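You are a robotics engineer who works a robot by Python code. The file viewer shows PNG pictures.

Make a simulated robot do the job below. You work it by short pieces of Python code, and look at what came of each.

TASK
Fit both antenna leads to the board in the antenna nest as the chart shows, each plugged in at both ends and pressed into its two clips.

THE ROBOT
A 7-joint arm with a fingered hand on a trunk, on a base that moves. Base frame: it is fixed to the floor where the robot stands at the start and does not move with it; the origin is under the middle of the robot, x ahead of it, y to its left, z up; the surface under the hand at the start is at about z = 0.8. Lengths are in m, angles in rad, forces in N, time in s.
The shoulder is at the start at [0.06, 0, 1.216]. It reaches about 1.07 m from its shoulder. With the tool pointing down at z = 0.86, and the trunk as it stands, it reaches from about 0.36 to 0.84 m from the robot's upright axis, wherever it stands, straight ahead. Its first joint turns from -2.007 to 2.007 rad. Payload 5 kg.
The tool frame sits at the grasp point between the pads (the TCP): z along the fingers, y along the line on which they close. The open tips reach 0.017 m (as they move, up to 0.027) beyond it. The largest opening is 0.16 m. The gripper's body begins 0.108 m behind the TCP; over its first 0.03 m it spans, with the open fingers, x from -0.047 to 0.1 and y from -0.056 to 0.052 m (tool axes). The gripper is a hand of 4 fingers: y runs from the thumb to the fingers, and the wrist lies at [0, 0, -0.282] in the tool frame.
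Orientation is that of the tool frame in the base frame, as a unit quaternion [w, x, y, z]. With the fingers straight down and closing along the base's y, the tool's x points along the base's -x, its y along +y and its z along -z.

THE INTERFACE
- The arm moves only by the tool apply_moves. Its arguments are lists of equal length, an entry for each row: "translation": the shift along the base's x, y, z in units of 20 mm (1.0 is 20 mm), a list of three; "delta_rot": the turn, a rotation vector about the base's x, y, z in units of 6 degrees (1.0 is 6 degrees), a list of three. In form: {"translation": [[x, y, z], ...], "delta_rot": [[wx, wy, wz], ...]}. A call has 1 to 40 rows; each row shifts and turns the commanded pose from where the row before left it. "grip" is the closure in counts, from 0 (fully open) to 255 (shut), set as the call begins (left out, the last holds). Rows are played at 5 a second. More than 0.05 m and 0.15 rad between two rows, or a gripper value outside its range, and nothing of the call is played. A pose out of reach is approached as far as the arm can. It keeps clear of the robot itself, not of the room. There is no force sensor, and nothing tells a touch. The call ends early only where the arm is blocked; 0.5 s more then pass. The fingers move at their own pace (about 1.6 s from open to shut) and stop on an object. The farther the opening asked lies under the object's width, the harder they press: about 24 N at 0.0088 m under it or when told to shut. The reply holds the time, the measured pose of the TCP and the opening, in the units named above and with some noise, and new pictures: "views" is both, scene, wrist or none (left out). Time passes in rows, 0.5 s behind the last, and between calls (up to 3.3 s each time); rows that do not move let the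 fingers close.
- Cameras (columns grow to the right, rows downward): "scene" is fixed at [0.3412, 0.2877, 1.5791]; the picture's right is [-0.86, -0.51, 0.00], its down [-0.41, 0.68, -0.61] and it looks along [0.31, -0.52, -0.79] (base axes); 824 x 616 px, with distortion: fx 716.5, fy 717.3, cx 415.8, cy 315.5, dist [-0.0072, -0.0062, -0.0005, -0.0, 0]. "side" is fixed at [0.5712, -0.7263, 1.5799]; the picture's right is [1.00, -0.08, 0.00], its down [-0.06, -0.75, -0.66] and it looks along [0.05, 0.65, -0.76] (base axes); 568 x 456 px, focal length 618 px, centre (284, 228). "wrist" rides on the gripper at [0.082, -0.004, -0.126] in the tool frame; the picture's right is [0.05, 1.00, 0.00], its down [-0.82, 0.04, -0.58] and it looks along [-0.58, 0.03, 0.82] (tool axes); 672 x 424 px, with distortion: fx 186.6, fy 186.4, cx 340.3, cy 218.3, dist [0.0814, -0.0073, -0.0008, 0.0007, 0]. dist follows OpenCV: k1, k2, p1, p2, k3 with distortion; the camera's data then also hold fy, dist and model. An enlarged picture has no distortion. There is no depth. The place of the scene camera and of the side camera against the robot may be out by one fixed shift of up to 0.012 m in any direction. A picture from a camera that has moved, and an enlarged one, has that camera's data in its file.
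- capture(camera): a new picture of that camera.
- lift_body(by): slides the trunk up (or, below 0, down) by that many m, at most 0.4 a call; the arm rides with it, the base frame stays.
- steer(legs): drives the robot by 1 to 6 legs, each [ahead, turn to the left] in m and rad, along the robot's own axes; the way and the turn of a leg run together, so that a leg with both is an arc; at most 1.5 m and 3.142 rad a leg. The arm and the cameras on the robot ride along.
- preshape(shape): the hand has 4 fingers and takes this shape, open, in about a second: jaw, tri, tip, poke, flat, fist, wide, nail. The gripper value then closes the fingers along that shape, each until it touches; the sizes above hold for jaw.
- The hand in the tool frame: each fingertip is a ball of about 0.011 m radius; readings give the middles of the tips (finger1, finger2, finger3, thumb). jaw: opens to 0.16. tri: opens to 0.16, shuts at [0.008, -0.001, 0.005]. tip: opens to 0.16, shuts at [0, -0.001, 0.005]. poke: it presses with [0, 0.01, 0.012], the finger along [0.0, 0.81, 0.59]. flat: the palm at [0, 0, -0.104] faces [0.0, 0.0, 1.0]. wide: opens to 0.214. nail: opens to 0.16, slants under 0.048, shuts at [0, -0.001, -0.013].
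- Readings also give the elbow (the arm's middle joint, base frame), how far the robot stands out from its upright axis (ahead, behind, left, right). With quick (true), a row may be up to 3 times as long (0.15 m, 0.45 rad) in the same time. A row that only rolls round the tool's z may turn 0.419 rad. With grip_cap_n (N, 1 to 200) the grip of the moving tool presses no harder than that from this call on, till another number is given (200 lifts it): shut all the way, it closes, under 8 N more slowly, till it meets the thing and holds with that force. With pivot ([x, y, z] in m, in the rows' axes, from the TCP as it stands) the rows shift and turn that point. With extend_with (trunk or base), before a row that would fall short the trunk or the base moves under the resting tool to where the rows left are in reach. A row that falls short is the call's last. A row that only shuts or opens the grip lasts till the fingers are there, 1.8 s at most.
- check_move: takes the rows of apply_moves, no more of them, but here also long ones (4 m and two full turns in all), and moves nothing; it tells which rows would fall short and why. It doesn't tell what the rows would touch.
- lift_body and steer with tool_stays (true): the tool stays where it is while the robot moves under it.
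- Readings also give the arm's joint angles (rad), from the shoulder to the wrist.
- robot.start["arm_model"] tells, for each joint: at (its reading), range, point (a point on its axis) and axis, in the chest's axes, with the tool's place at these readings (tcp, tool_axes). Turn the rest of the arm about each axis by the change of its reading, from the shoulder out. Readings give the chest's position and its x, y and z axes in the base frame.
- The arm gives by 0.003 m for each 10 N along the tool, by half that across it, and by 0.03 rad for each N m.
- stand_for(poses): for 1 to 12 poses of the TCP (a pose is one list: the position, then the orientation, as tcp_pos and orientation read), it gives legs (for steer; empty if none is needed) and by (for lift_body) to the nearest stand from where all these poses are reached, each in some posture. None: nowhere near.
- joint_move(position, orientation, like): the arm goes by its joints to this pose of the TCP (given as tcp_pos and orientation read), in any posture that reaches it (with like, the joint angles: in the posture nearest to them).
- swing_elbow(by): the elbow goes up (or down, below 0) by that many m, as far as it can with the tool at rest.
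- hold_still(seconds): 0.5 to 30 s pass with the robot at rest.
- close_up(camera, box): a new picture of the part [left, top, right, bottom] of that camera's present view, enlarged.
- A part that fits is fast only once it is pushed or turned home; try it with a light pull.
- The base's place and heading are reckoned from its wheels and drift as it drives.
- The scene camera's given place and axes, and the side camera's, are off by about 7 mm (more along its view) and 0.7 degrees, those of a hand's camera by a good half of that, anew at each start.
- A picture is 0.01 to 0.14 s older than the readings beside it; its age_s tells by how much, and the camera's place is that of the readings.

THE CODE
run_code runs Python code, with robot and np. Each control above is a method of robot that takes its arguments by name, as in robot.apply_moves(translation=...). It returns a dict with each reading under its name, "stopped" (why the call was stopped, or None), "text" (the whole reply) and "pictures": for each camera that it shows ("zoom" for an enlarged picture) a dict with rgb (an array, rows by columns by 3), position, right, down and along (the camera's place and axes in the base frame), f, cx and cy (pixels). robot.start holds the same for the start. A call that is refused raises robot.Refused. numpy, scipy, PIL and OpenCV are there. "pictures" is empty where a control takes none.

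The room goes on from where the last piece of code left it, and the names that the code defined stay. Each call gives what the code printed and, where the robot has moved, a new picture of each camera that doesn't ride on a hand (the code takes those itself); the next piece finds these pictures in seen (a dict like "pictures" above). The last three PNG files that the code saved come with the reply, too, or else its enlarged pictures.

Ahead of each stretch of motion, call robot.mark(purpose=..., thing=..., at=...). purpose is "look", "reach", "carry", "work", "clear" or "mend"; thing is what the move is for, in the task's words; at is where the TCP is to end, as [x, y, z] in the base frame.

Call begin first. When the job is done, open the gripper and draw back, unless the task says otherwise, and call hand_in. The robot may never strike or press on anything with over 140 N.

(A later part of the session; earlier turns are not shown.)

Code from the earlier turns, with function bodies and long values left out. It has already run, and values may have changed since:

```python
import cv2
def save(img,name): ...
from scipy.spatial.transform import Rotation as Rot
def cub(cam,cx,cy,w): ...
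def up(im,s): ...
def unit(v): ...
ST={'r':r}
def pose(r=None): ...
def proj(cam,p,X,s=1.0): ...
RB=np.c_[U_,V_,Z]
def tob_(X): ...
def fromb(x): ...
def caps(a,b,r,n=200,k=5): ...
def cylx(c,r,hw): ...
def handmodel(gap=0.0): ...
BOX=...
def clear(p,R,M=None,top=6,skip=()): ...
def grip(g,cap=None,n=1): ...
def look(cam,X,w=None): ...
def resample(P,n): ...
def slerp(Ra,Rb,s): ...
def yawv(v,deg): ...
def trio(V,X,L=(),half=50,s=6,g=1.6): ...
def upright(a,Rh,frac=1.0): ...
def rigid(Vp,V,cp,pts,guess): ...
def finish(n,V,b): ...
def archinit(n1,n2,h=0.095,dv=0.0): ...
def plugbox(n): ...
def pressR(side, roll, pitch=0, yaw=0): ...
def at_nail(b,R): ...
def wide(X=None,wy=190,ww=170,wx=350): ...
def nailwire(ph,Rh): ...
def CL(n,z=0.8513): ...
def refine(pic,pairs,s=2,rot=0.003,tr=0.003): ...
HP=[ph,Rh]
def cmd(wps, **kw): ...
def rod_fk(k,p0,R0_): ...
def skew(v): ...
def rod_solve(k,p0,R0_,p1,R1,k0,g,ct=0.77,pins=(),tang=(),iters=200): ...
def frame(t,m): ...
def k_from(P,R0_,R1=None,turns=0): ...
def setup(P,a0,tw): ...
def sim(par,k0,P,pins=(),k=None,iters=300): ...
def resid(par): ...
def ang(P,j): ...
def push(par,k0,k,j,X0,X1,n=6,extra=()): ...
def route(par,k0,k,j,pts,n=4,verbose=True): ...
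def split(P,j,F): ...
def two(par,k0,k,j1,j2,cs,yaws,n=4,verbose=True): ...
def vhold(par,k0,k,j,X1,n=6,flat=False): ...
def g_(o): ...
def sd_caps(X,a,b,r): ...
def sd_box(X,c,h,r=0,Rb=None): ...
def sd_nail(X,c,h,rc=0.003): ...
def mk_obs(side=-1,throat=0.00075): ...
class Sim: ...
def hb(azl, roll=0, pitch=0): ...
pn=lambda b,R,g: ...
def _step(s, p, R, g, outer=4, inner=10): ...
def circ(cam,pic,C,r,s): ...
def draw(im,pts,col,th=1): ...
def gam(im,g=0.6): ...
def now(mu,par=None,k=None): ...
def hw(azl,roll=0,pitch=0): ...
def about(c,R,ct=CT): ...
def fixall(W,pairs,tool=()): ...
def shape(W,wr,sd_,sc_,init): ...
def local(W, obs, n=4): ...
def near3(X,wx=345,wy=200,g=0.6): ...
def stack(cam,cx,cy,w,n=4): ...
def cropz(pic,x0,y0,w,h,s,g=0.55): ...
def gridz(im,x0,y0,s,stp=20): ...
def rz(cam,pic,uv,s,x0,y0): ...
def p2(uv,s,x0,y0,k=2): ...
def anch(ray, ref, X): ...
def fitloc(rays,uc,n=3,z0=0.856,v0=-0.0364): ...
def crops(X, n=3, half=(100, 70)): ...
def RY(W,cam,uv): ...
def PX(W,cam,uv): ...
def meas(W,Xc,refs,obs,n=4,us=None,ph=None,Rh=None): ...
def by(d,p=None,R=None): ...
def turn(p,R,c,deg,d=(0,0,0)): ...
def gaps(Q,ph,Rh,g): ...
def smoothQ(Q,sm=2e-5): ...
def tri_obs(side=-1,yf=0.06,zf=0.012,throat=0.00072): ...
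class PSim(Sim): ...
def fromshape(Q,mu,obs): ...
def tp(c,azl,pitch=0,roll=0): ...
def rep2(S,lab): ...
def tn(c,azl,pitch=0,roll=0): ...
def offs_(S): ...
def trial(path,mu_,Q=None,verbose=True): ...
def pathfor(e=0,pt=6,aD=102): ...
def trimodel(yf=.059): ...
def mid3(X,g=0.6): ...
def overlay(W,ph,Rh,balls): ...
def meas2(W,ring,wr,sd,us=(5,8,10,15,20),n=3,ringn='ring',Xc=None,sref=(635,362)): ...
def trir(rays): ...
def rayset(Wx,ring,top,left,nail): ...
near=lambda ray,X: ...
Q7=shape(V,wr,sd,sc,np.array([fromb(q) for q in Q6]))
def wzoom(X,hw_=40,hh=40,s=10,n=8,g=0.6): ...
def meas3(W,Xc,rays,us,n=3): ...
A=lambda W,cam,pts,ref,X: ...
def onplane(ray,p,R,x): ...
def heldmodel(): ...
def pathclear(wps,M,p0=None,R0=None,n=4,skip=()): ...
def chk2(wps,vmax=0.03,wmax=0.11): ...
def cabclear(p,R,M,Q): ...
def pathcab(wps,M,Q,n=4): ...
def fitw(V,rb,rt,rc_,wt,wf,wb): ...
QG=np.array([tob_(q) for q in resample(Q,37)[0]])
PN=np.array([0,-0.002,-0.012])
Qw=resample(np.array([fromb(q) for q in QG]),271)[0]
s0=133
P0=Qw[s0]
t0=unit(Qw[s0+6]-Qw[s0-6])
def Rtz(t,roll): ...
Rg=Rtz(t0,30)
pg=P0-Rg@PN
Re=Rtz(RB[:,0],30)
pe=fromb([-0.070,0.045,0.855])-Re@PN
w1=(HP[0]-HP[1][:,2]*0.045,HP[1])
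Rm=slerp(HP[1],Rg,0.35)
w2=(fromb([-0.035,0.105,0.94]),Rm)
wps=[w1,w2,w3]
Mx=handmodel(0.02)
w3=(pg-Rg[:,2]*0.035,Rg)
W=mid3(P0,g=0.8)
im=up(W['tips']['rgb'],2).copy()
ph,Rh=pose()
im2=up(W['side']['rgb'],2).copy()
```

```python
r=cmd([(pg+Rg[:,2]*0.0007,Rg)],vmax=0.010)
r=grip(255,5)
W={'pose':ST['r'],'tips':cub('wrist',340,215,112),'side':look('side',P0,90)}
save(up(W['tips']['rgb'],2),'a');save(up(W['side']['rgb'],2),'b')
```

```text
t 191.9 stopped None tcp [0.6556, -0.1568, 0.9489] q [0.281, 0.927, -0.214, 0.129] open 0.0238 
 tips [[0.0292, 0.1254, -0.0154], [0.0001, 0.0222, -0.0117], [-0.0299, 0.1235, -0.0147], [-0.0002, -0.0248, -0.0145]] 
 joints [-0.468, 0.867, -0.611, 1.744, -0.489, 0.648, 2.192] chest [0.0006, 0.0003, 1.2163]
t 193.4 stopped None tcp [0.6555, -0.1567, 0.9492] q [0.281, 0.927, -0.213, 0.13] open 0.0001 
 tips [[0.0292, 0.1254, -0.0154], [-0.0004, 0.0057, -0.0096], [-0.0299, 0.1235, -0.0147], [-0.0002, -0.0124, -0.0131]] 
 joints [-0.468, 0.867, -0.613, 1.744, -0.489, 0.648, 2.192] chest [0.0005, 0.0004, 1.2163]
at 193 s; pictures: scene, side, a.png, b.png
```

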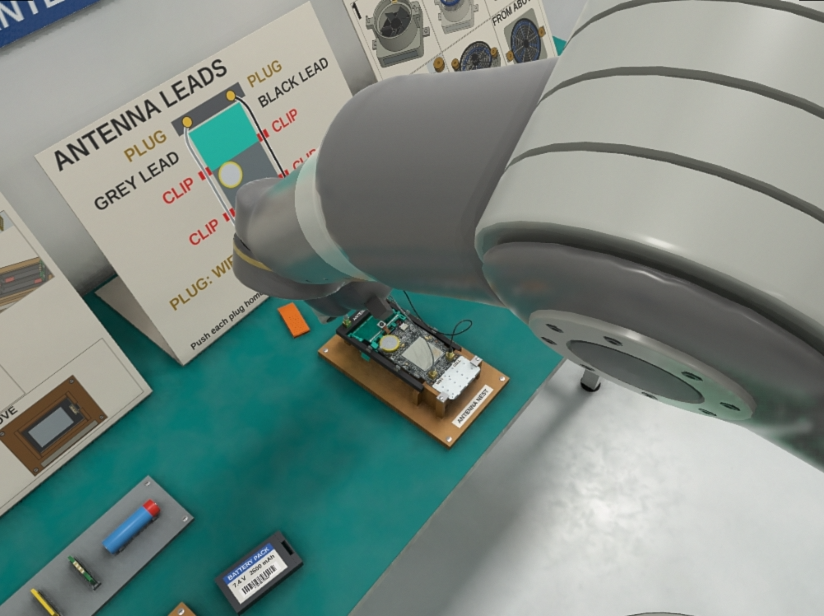

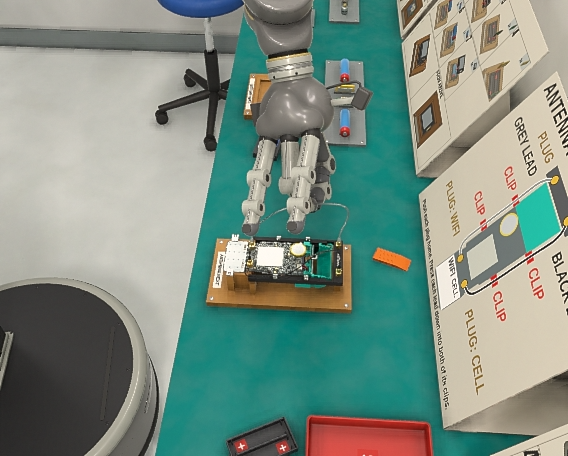

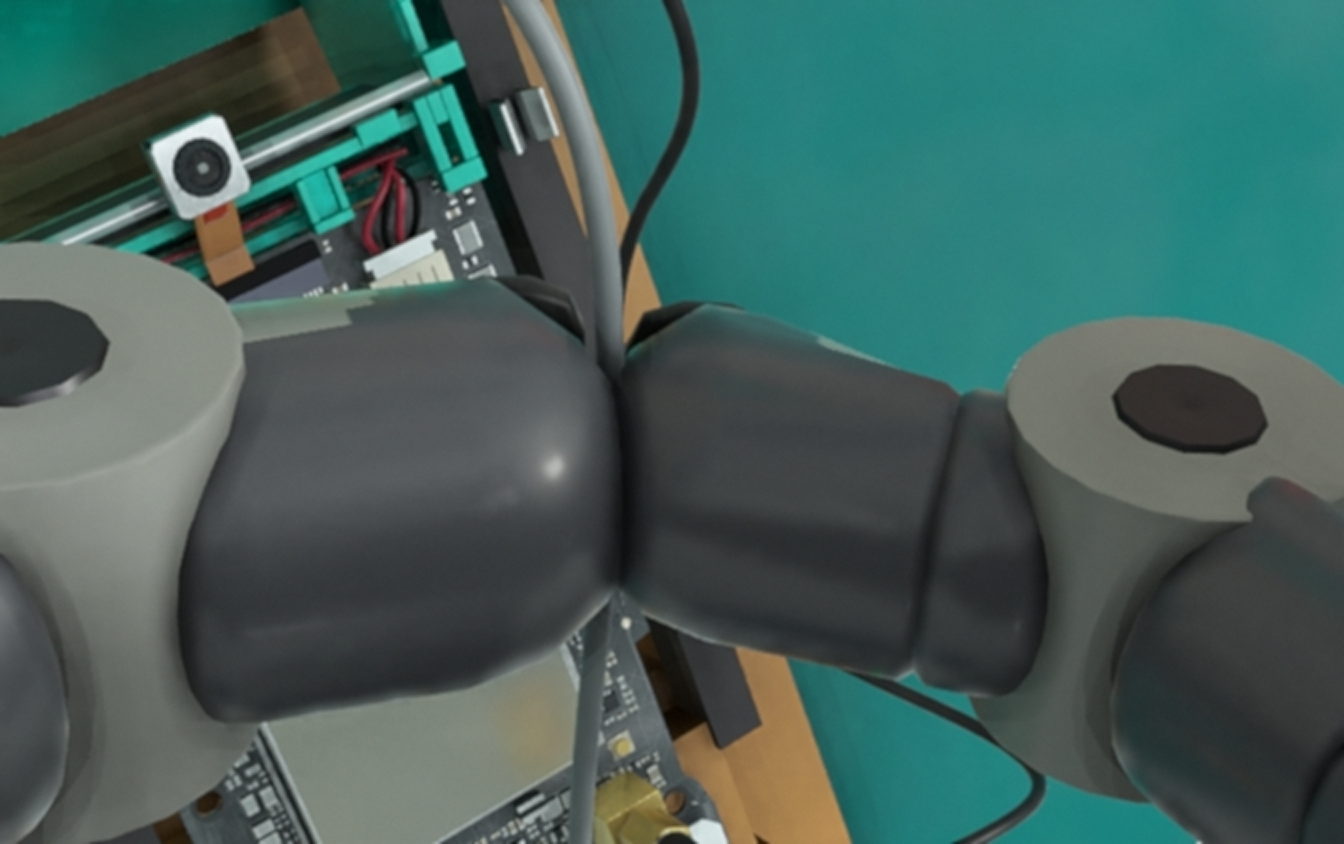

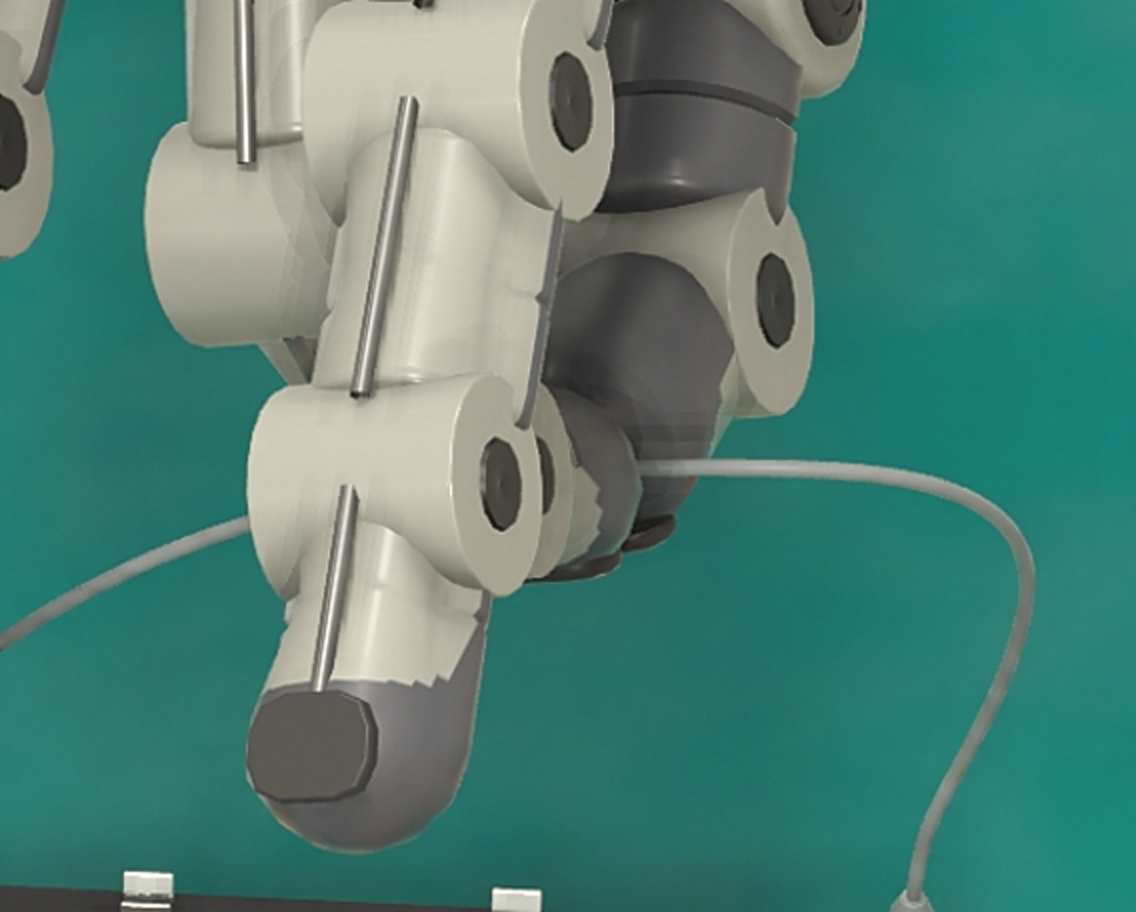

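```python
PN=np.array([0,-0.003,-0.0115])
robot.mark(purpose='carry',thing='middle of the grey lead down to its clips',at=about([-70,47,856],Re,PN)[0].round(4).tolist())
wps=[about([-55,32,938],slerp(Rg,Re,0.5),PN),about([-66,46,895],Re,PN)]
r=cmd(wps,vmax=0.008,wmax=0.06)
Xg=fromb([-0.065,0.03,0.88])
W={'pose':ST['r'],'tips':cub('wrist',340,200,200),'side':look('side',Xg,140),'scene':look('scene',Xg,190)}
save(up(W['tips']['rgb'],2),'a');save(up(W['side']['rgb'],2),'b');save(up(W['scene']['rgb'],1.5),'c')
```

```text
t 196.2 stopped None tcp [0.6367, -0.1201, 0.8869] q [0.26, 0.963, -0.066, -0.017] open 0.0001 
 tips [[0.0301, 0.0998, 0.0016], [0.0003, 0.0053, -0.0105], [-0.0297, 0.1004, 0.0016], [-0.0006, -0.0105, -0.013]] 
 joints [-0.325, 0.956, -0.401, 1.595, -0.51, 0.887, 1.752] chest [0.0004, 0.0003, 1.2163]
at 196 s; pictures: scene, side, a.png, b.png, c.png
```

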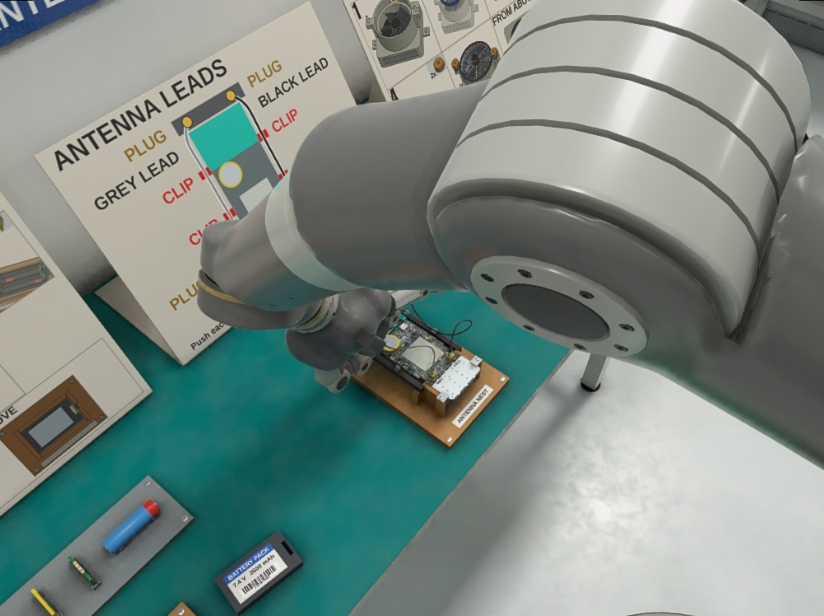

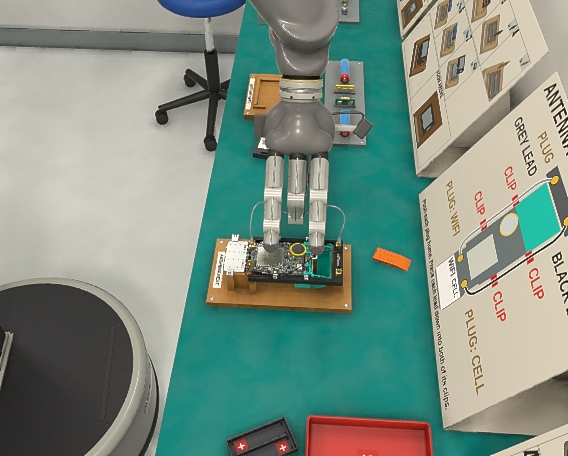

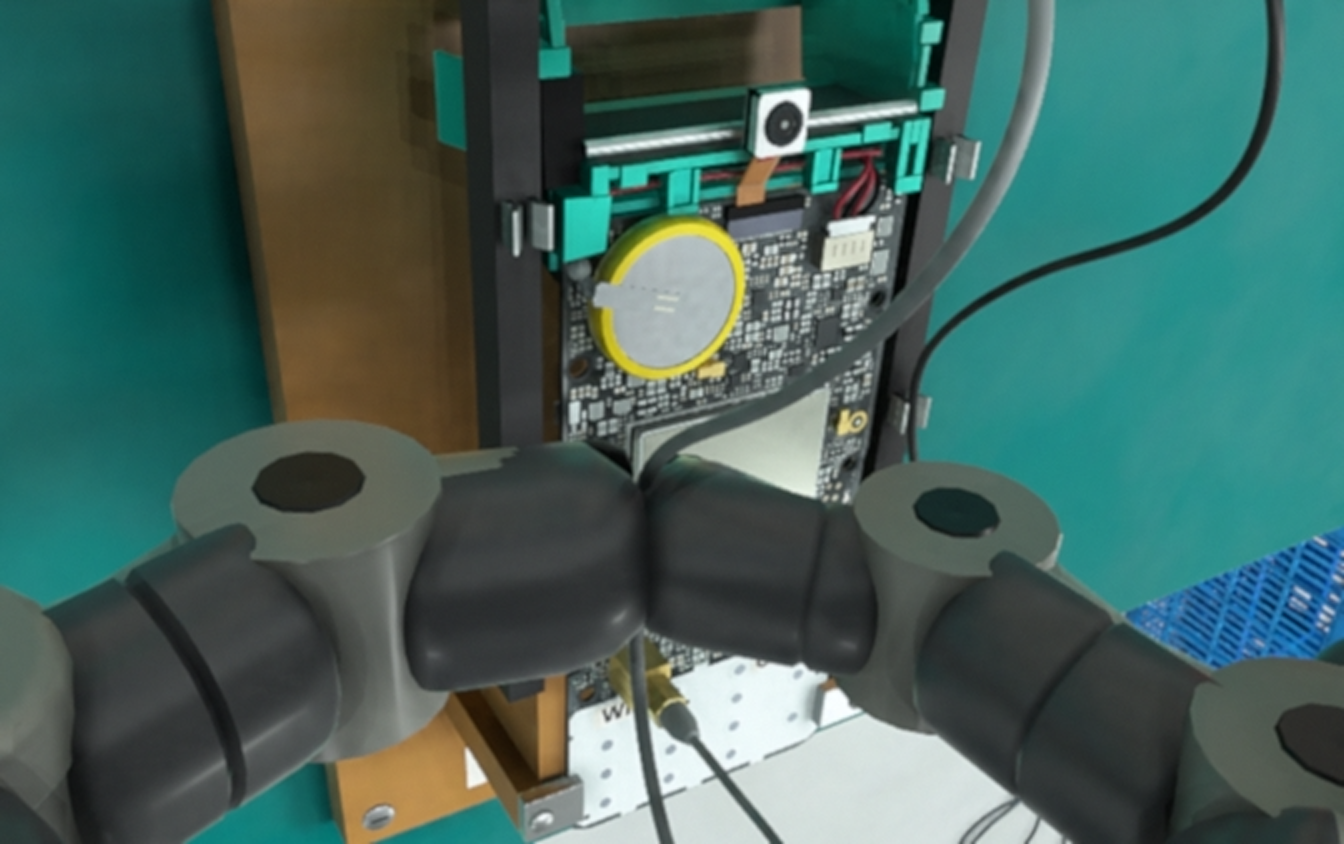

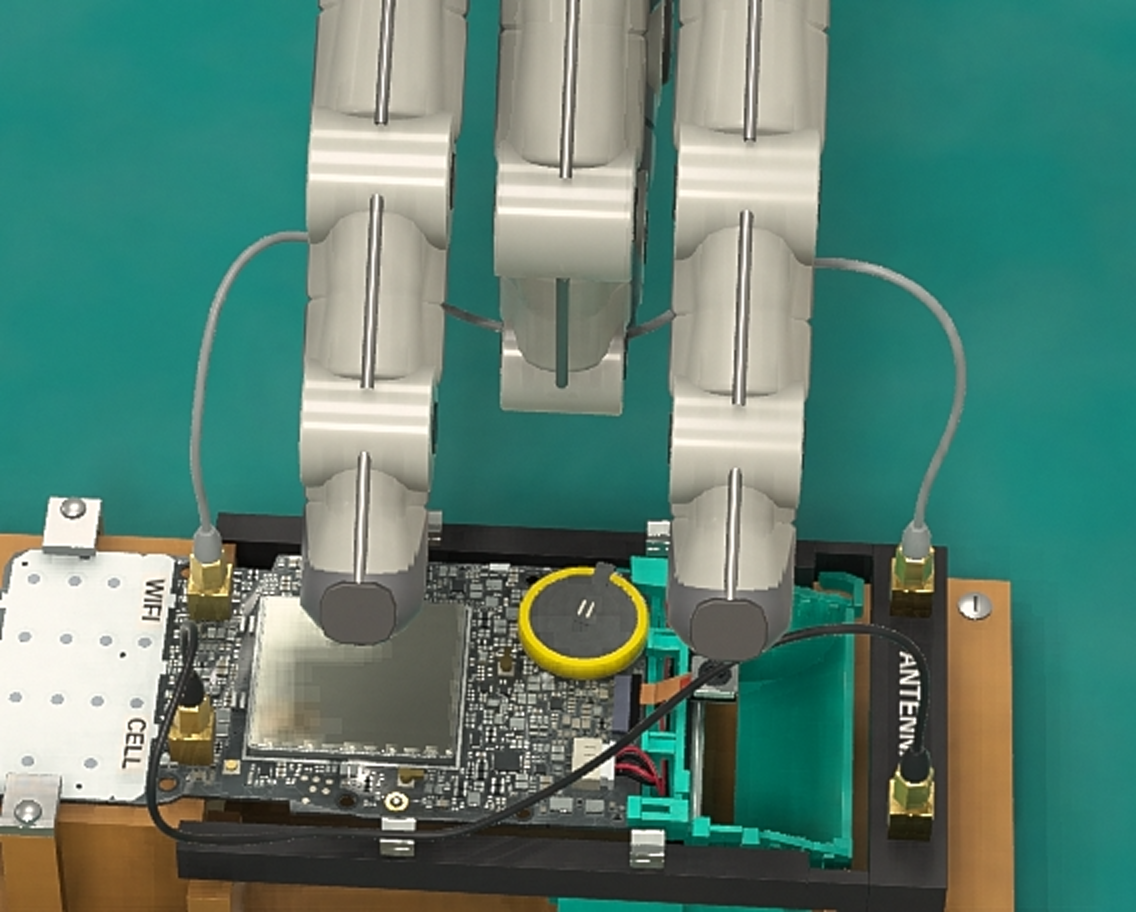

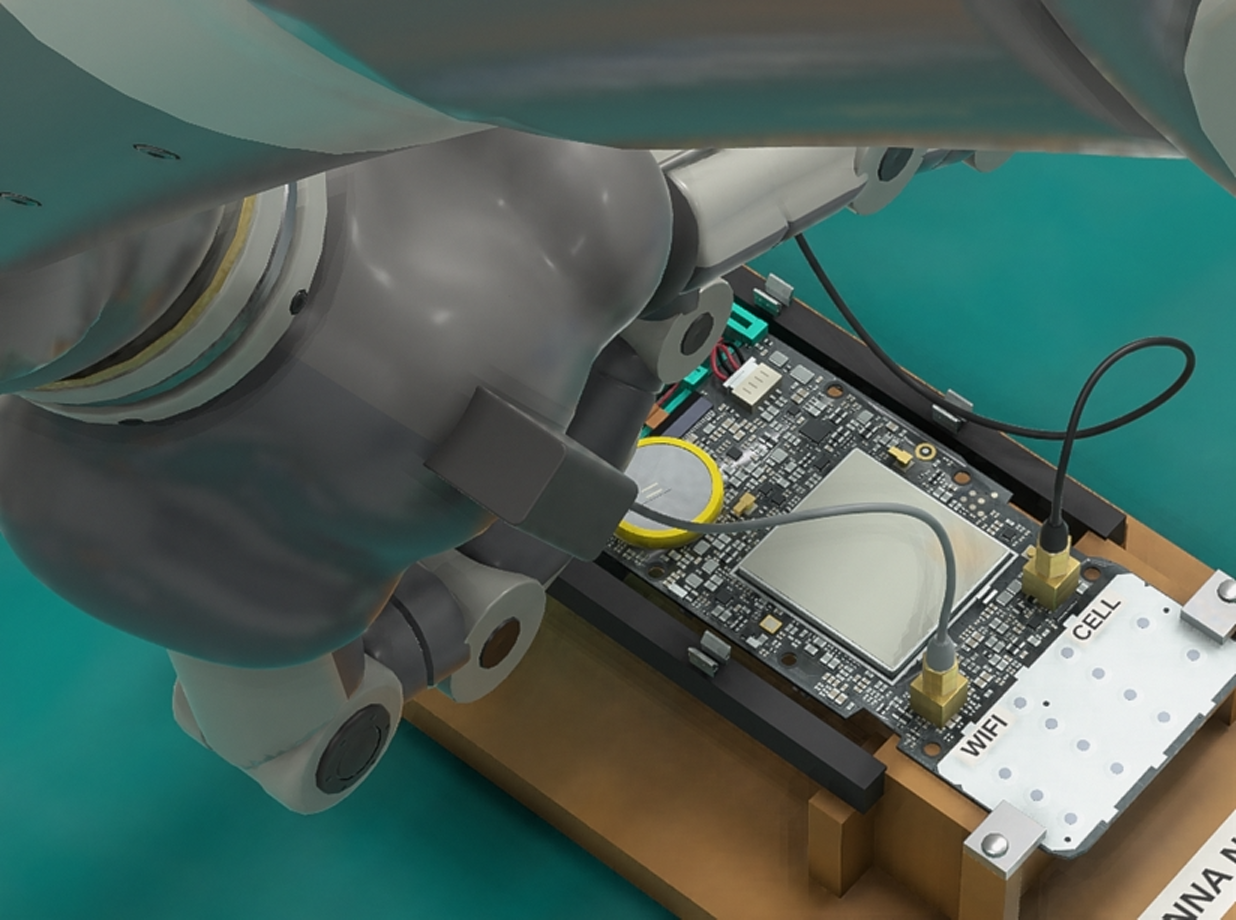

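```python
def hm2(gap=0.0,drift=True):
    M=handmodel(gap)
    if drift:
        for nm,x in(('park1',.03),('park3',-.03)):
            M[nm+'d']=np.vstack([caps([x,.095,.004],[x,.087,-.017],.0115,150),cylx(np.array([x,.087,-.017]),.0125,.0135),caps([x,.087,-.017],[x,.035,-.11],.015,80,8)])
    return M
BOX['plug_wifi']=([-0.1345,0.0135,0.85],[-0.1275,0.0205,0.869]);BOX['plug_antG']=([-0.0035,0.0225,0.85],[0.0035,0.0295,0.869])
Md=hm2(-0.003)
for roll in (30,40,45,50,55,60):
  for c in ([-88,55,845],[-92,38,869]):
    p,R=about(c,Rtz(RB[:,0],roll),PN);print(roll,c,clear(p,R,Md,3),cabclear(p,R,Md,Q7))
```

```text
30 [-88, 55, 845] [(-2.9, 'ftip', 'railG'), (2.9, 'fnail', 'railG'), (8.6, 'fdip', 'coin')] (0.4, 'park3d')
30 [-92, 38, 869] [(4.2, 'ttip', 'clipG2'), (8.3, 'tnail', 'clipG2'), (12.3, 'fnail', 'clipG2')] (4.6, 'park3d')
40 [-88, 55, 845] [(-2.2, 'ftip', 'clipG2'), (2.3, 'fnail', 'railG'), (8.1, 'tnail', 'railG')] (0.6, 'park3d')
40 [-92, 38, 869] [(2.8, 'ttip', 'clipG2'), (8.9, 'tnail', 'clipG2'), (14.3, 'fnail', 'clipG2')] (14.5, 'park3d')
45 [-88, 55, 845] [(-1.4, 'ftip', 'clipG2'), (2.1, 'fnail', 'railG'), (7.4, 'tnail', 'railG')] (1.9, 'park3d')
45 [-92, 38, 869] [(1.9, 'ttip', 'clipG2'), (9.4, 'tnail', 'clipG2'), (14.8, 'tdip', 'railG')] (20.2, 'park3d')
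50 [-88, 55, 845] [(-1.2, 'ftip', 'clipG2'), (2.0, 'fnail', 'railG'), (6.8, 'tnail', 'railG')] (8.2, 'park3d')
50 [-92, 38, 869] [(1.3, 'ttip', 'clipG2'), (10.0, 'tnail', 'clipG2'), (12.9, 'tdip', 'railG')] (26.4, 'park3d')
55 [-88, 55, 845] [(-0.0, 'ftip', 'clipG2'), (2.0, 'fnail', 'railG'), (6.0, 'tdip', 'table')] (15.9, 'park3d')
55 [-92, 38, 869] [(0.6, 'ttip', 'clipG2'), (10.6, 'tnail', 'clipG2'), (10.9, 'tdip', 'railG')] (32.7, 'park3d')
60 [-88, 55, 845] [(0.0, 'tdip', 'table'), (0.5, 'ftip', 'clipG2'), (2.1, 'fnail', 'railG')] (24.0, 'park3d')
60 [-92, 38, 869] [(-0.0, 'ttip', 'clipG2'), (8.9, 'tdip', 'railG'), (11.4, 'tnail', 'clipG2')] (39.1, 'park3d')
at 196 s; pictures: none, as the robot has not moved
```

```python
R38=Rtz(RB[:,0],37)
w=about([-91,41,867.5],R38,PN);print(clear(*w,Md,3),cabclear(*w,Md,Q7))
wps=[about([-82,44,882],R38,PN),w];pathcab(wps,Md,Q7)
robot.mark(purpose='carry',thing='middle of the grey lead down to its clip',at=w[0].round(4).tolist())
r=cmd(wps,vmax=0.006,wmax=0.06)
Xg=fromb([-0.07,0.02,0.87])
def look3(X,wx=340,wy=200,ww=170):
    W={'pose':ST['r'],'tips':cub('wrist',wx,wy,ww),'side':look('side',X,140),'scene':look('scene',X,190)}
    save(gam(up(W['tips']['rgb'],2),.8),'a');save(up(W['side']['rgb'],2),'b');save(up(W['scene']['rgb'],1.5),'c');return W
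W=look3(Xg)
```

```text
[(3.6, 'ttip', 'clipG2'), (7.0, 'tnail', 'clipG2'), (11.2, 'fnail', 'clipG2')] (9.0, 'park3d')
0 [(22.4, 'park1d'), (23.0, 'park1d'), (23.8, 'park1d'), (24.7, 'park3d')]
1 [(20.7, 'park3d'), (16.7, 'park3d'), (12.8, 'park3d'), (9.0, 'park3d')]
t 198.4 stopped None tcp [0.6113, -0.1214, 0.8608] q [0.316, 0.946, -0.065, -0.021] open 0.0001 
 tips [[0.0301, 0.0998, 0.0016], [0.0003, 0.0053, -0.0105], [-0.0297, 0.1004, 0.0016], [-0.0006, -0.0105, -0.013]] 
 joints [-0.421, 1.031, -0.459, 1.641, -0.567, 0.857, 1.901] chest [0.0004, 0.0005, 1.2158]
at 198 s; pictures: scene, side, a.png, b.png, c.png
```

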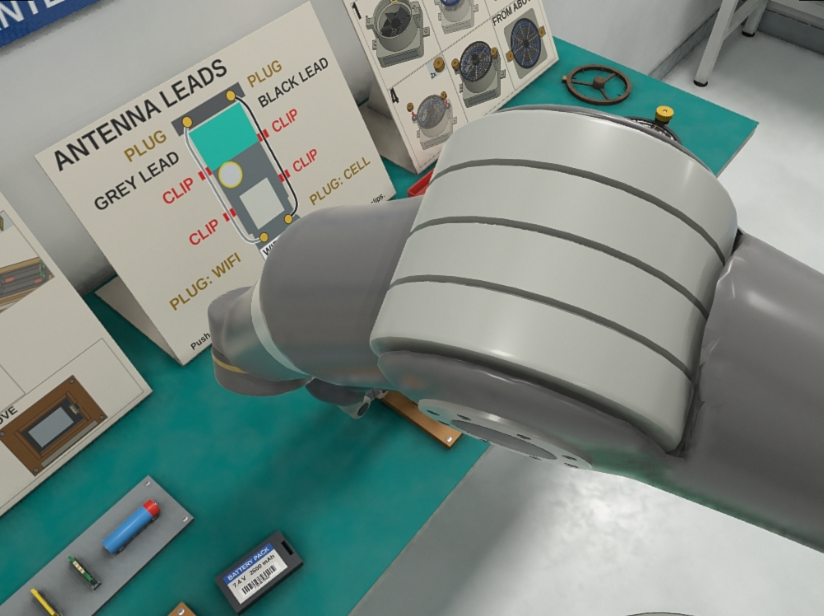

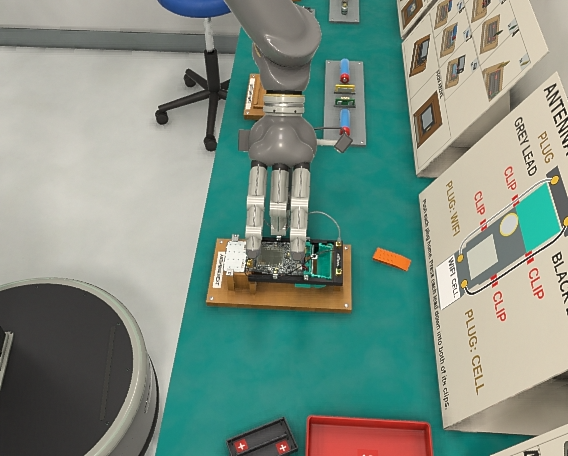

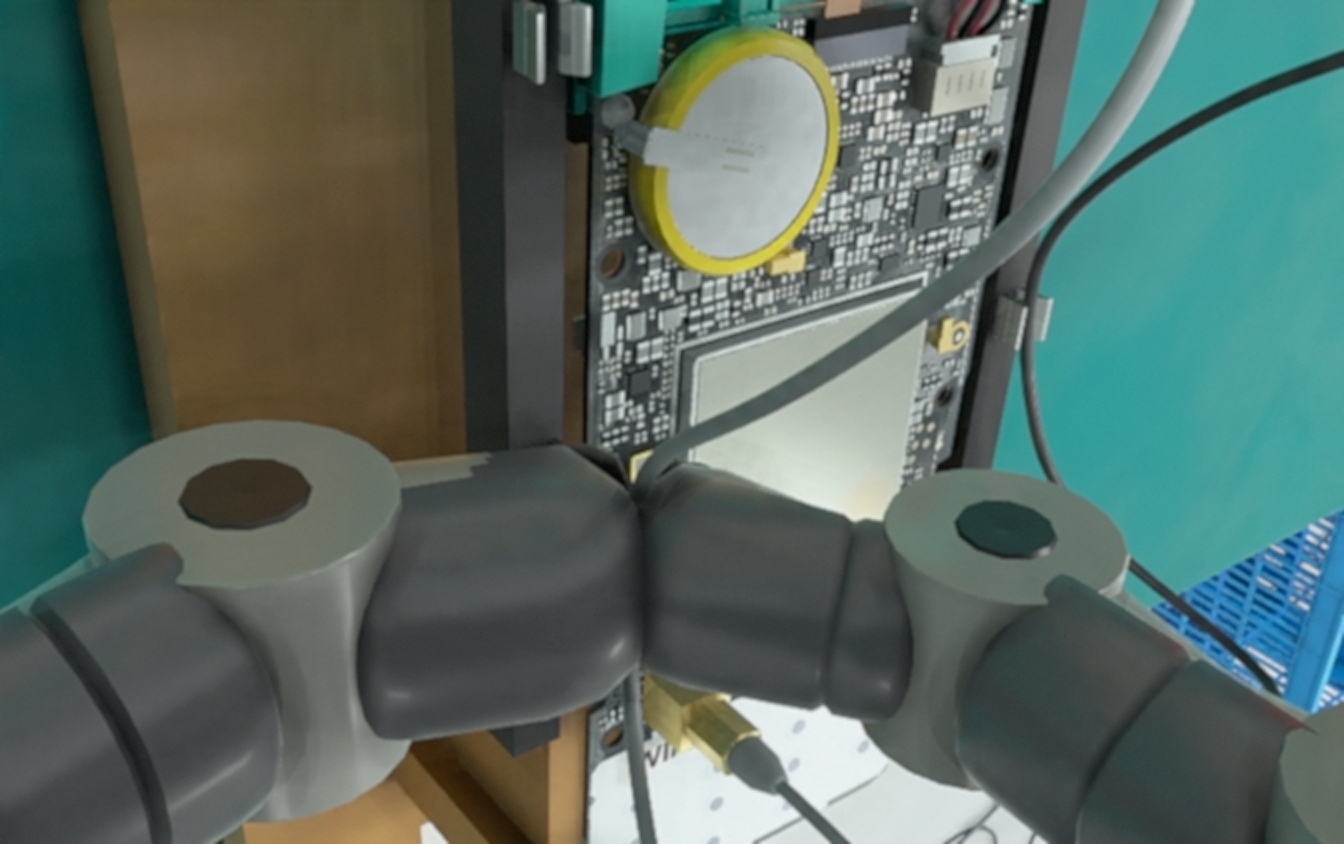

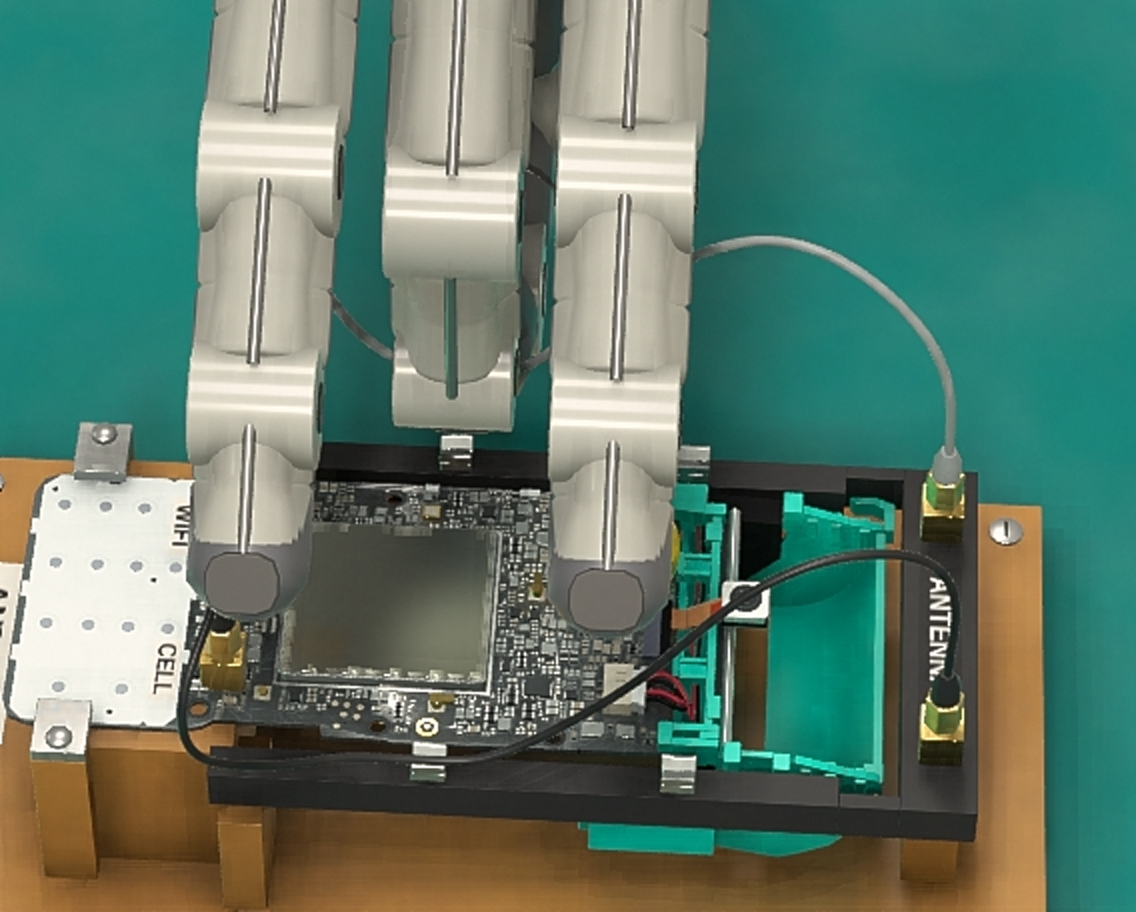

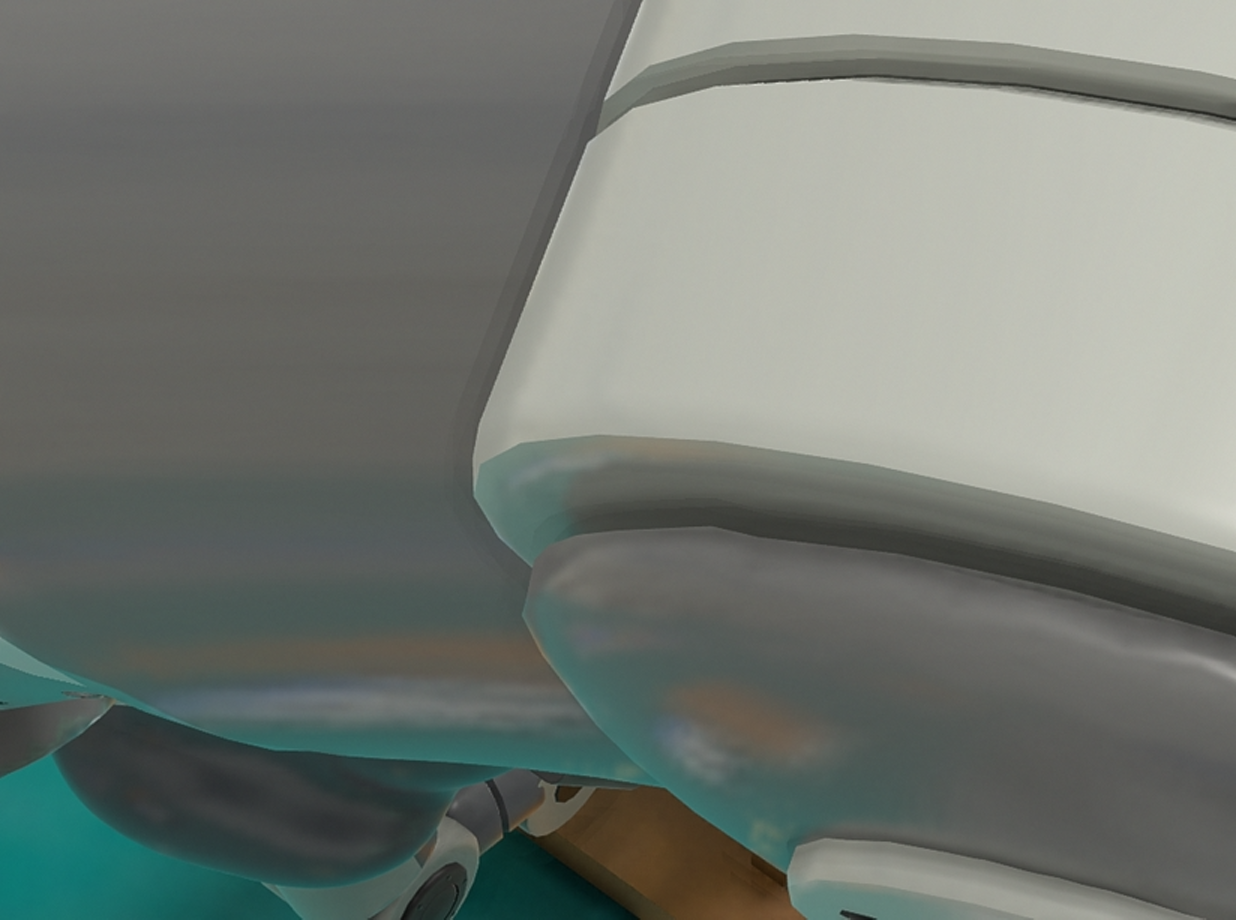

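```python
robot.mark(purpose='clear',thing='let go of the grey lead',at=HP[0].round(4).tolist())
r=grip(212,200)
W=look3(Xg)
```

```text
t 199.5 stopped None tcp [0.6114, -0.1216, 0.8607] q [0.316, 0.946, -0.065, -0.021] open 0.0266 
 tips [[0.0295, 0.1234, -0.0141], [0.0, 0.0241, -0.0118], [-0.0306, 0.1247, -0.0149], [0.0, -0.0266, -0.0146]] 
 joints [-0.421, 1.031, -0.459, 1.641, -0.567, 0.857, 1.901] chest [0.0005, 0.0004, 1.2158]
at 200 s; pictures: scene, side, a.png, b.png, c.png
```

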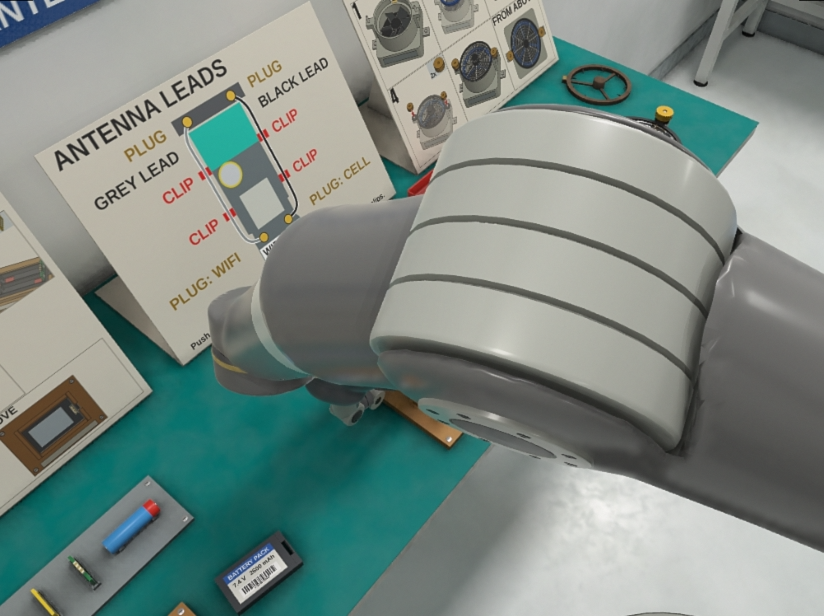

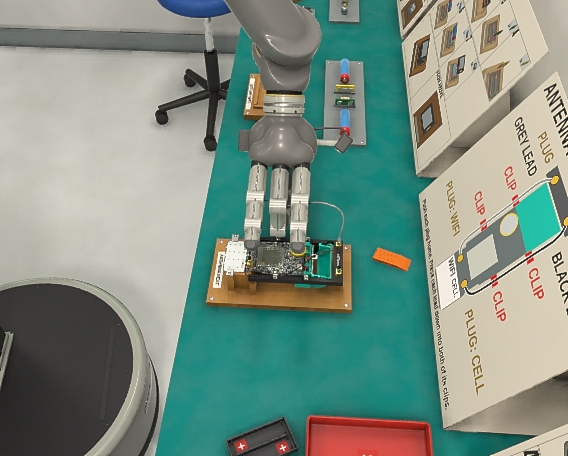

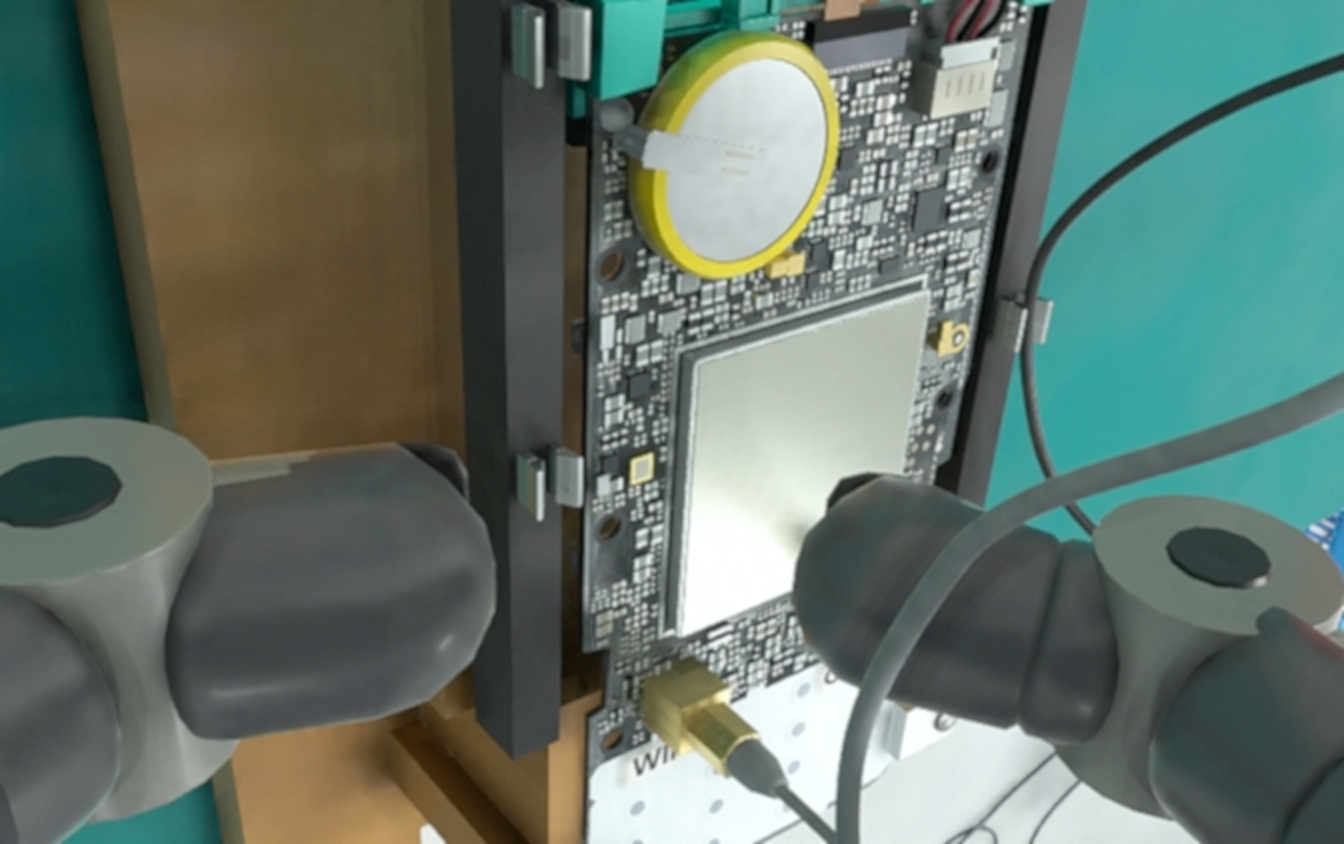

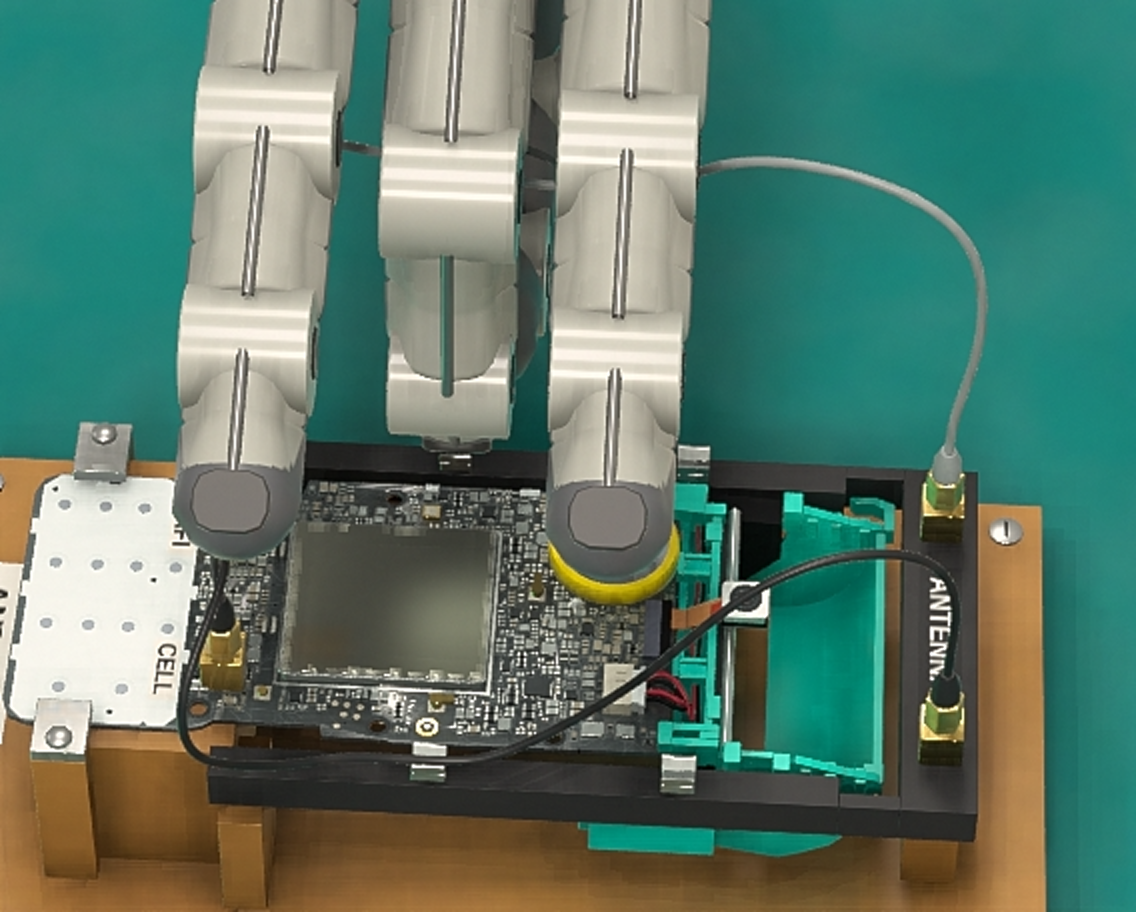

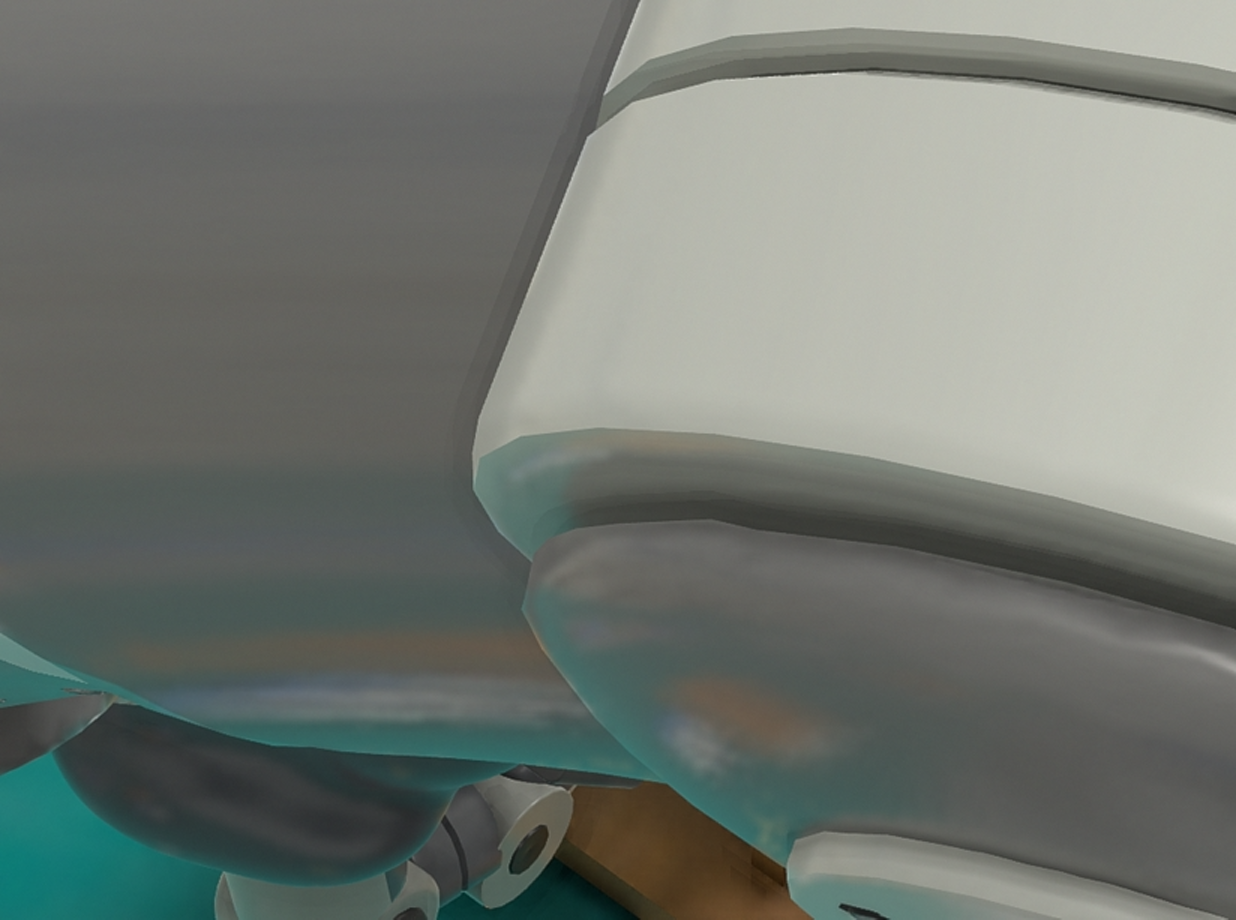

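```python
W['tipsw']=cub('wrist',370,215,300)
save(gam(up(W['tipsw']['rgb'],2),.7),'a')
```

```text
at 200 s; pictures: a.png
```

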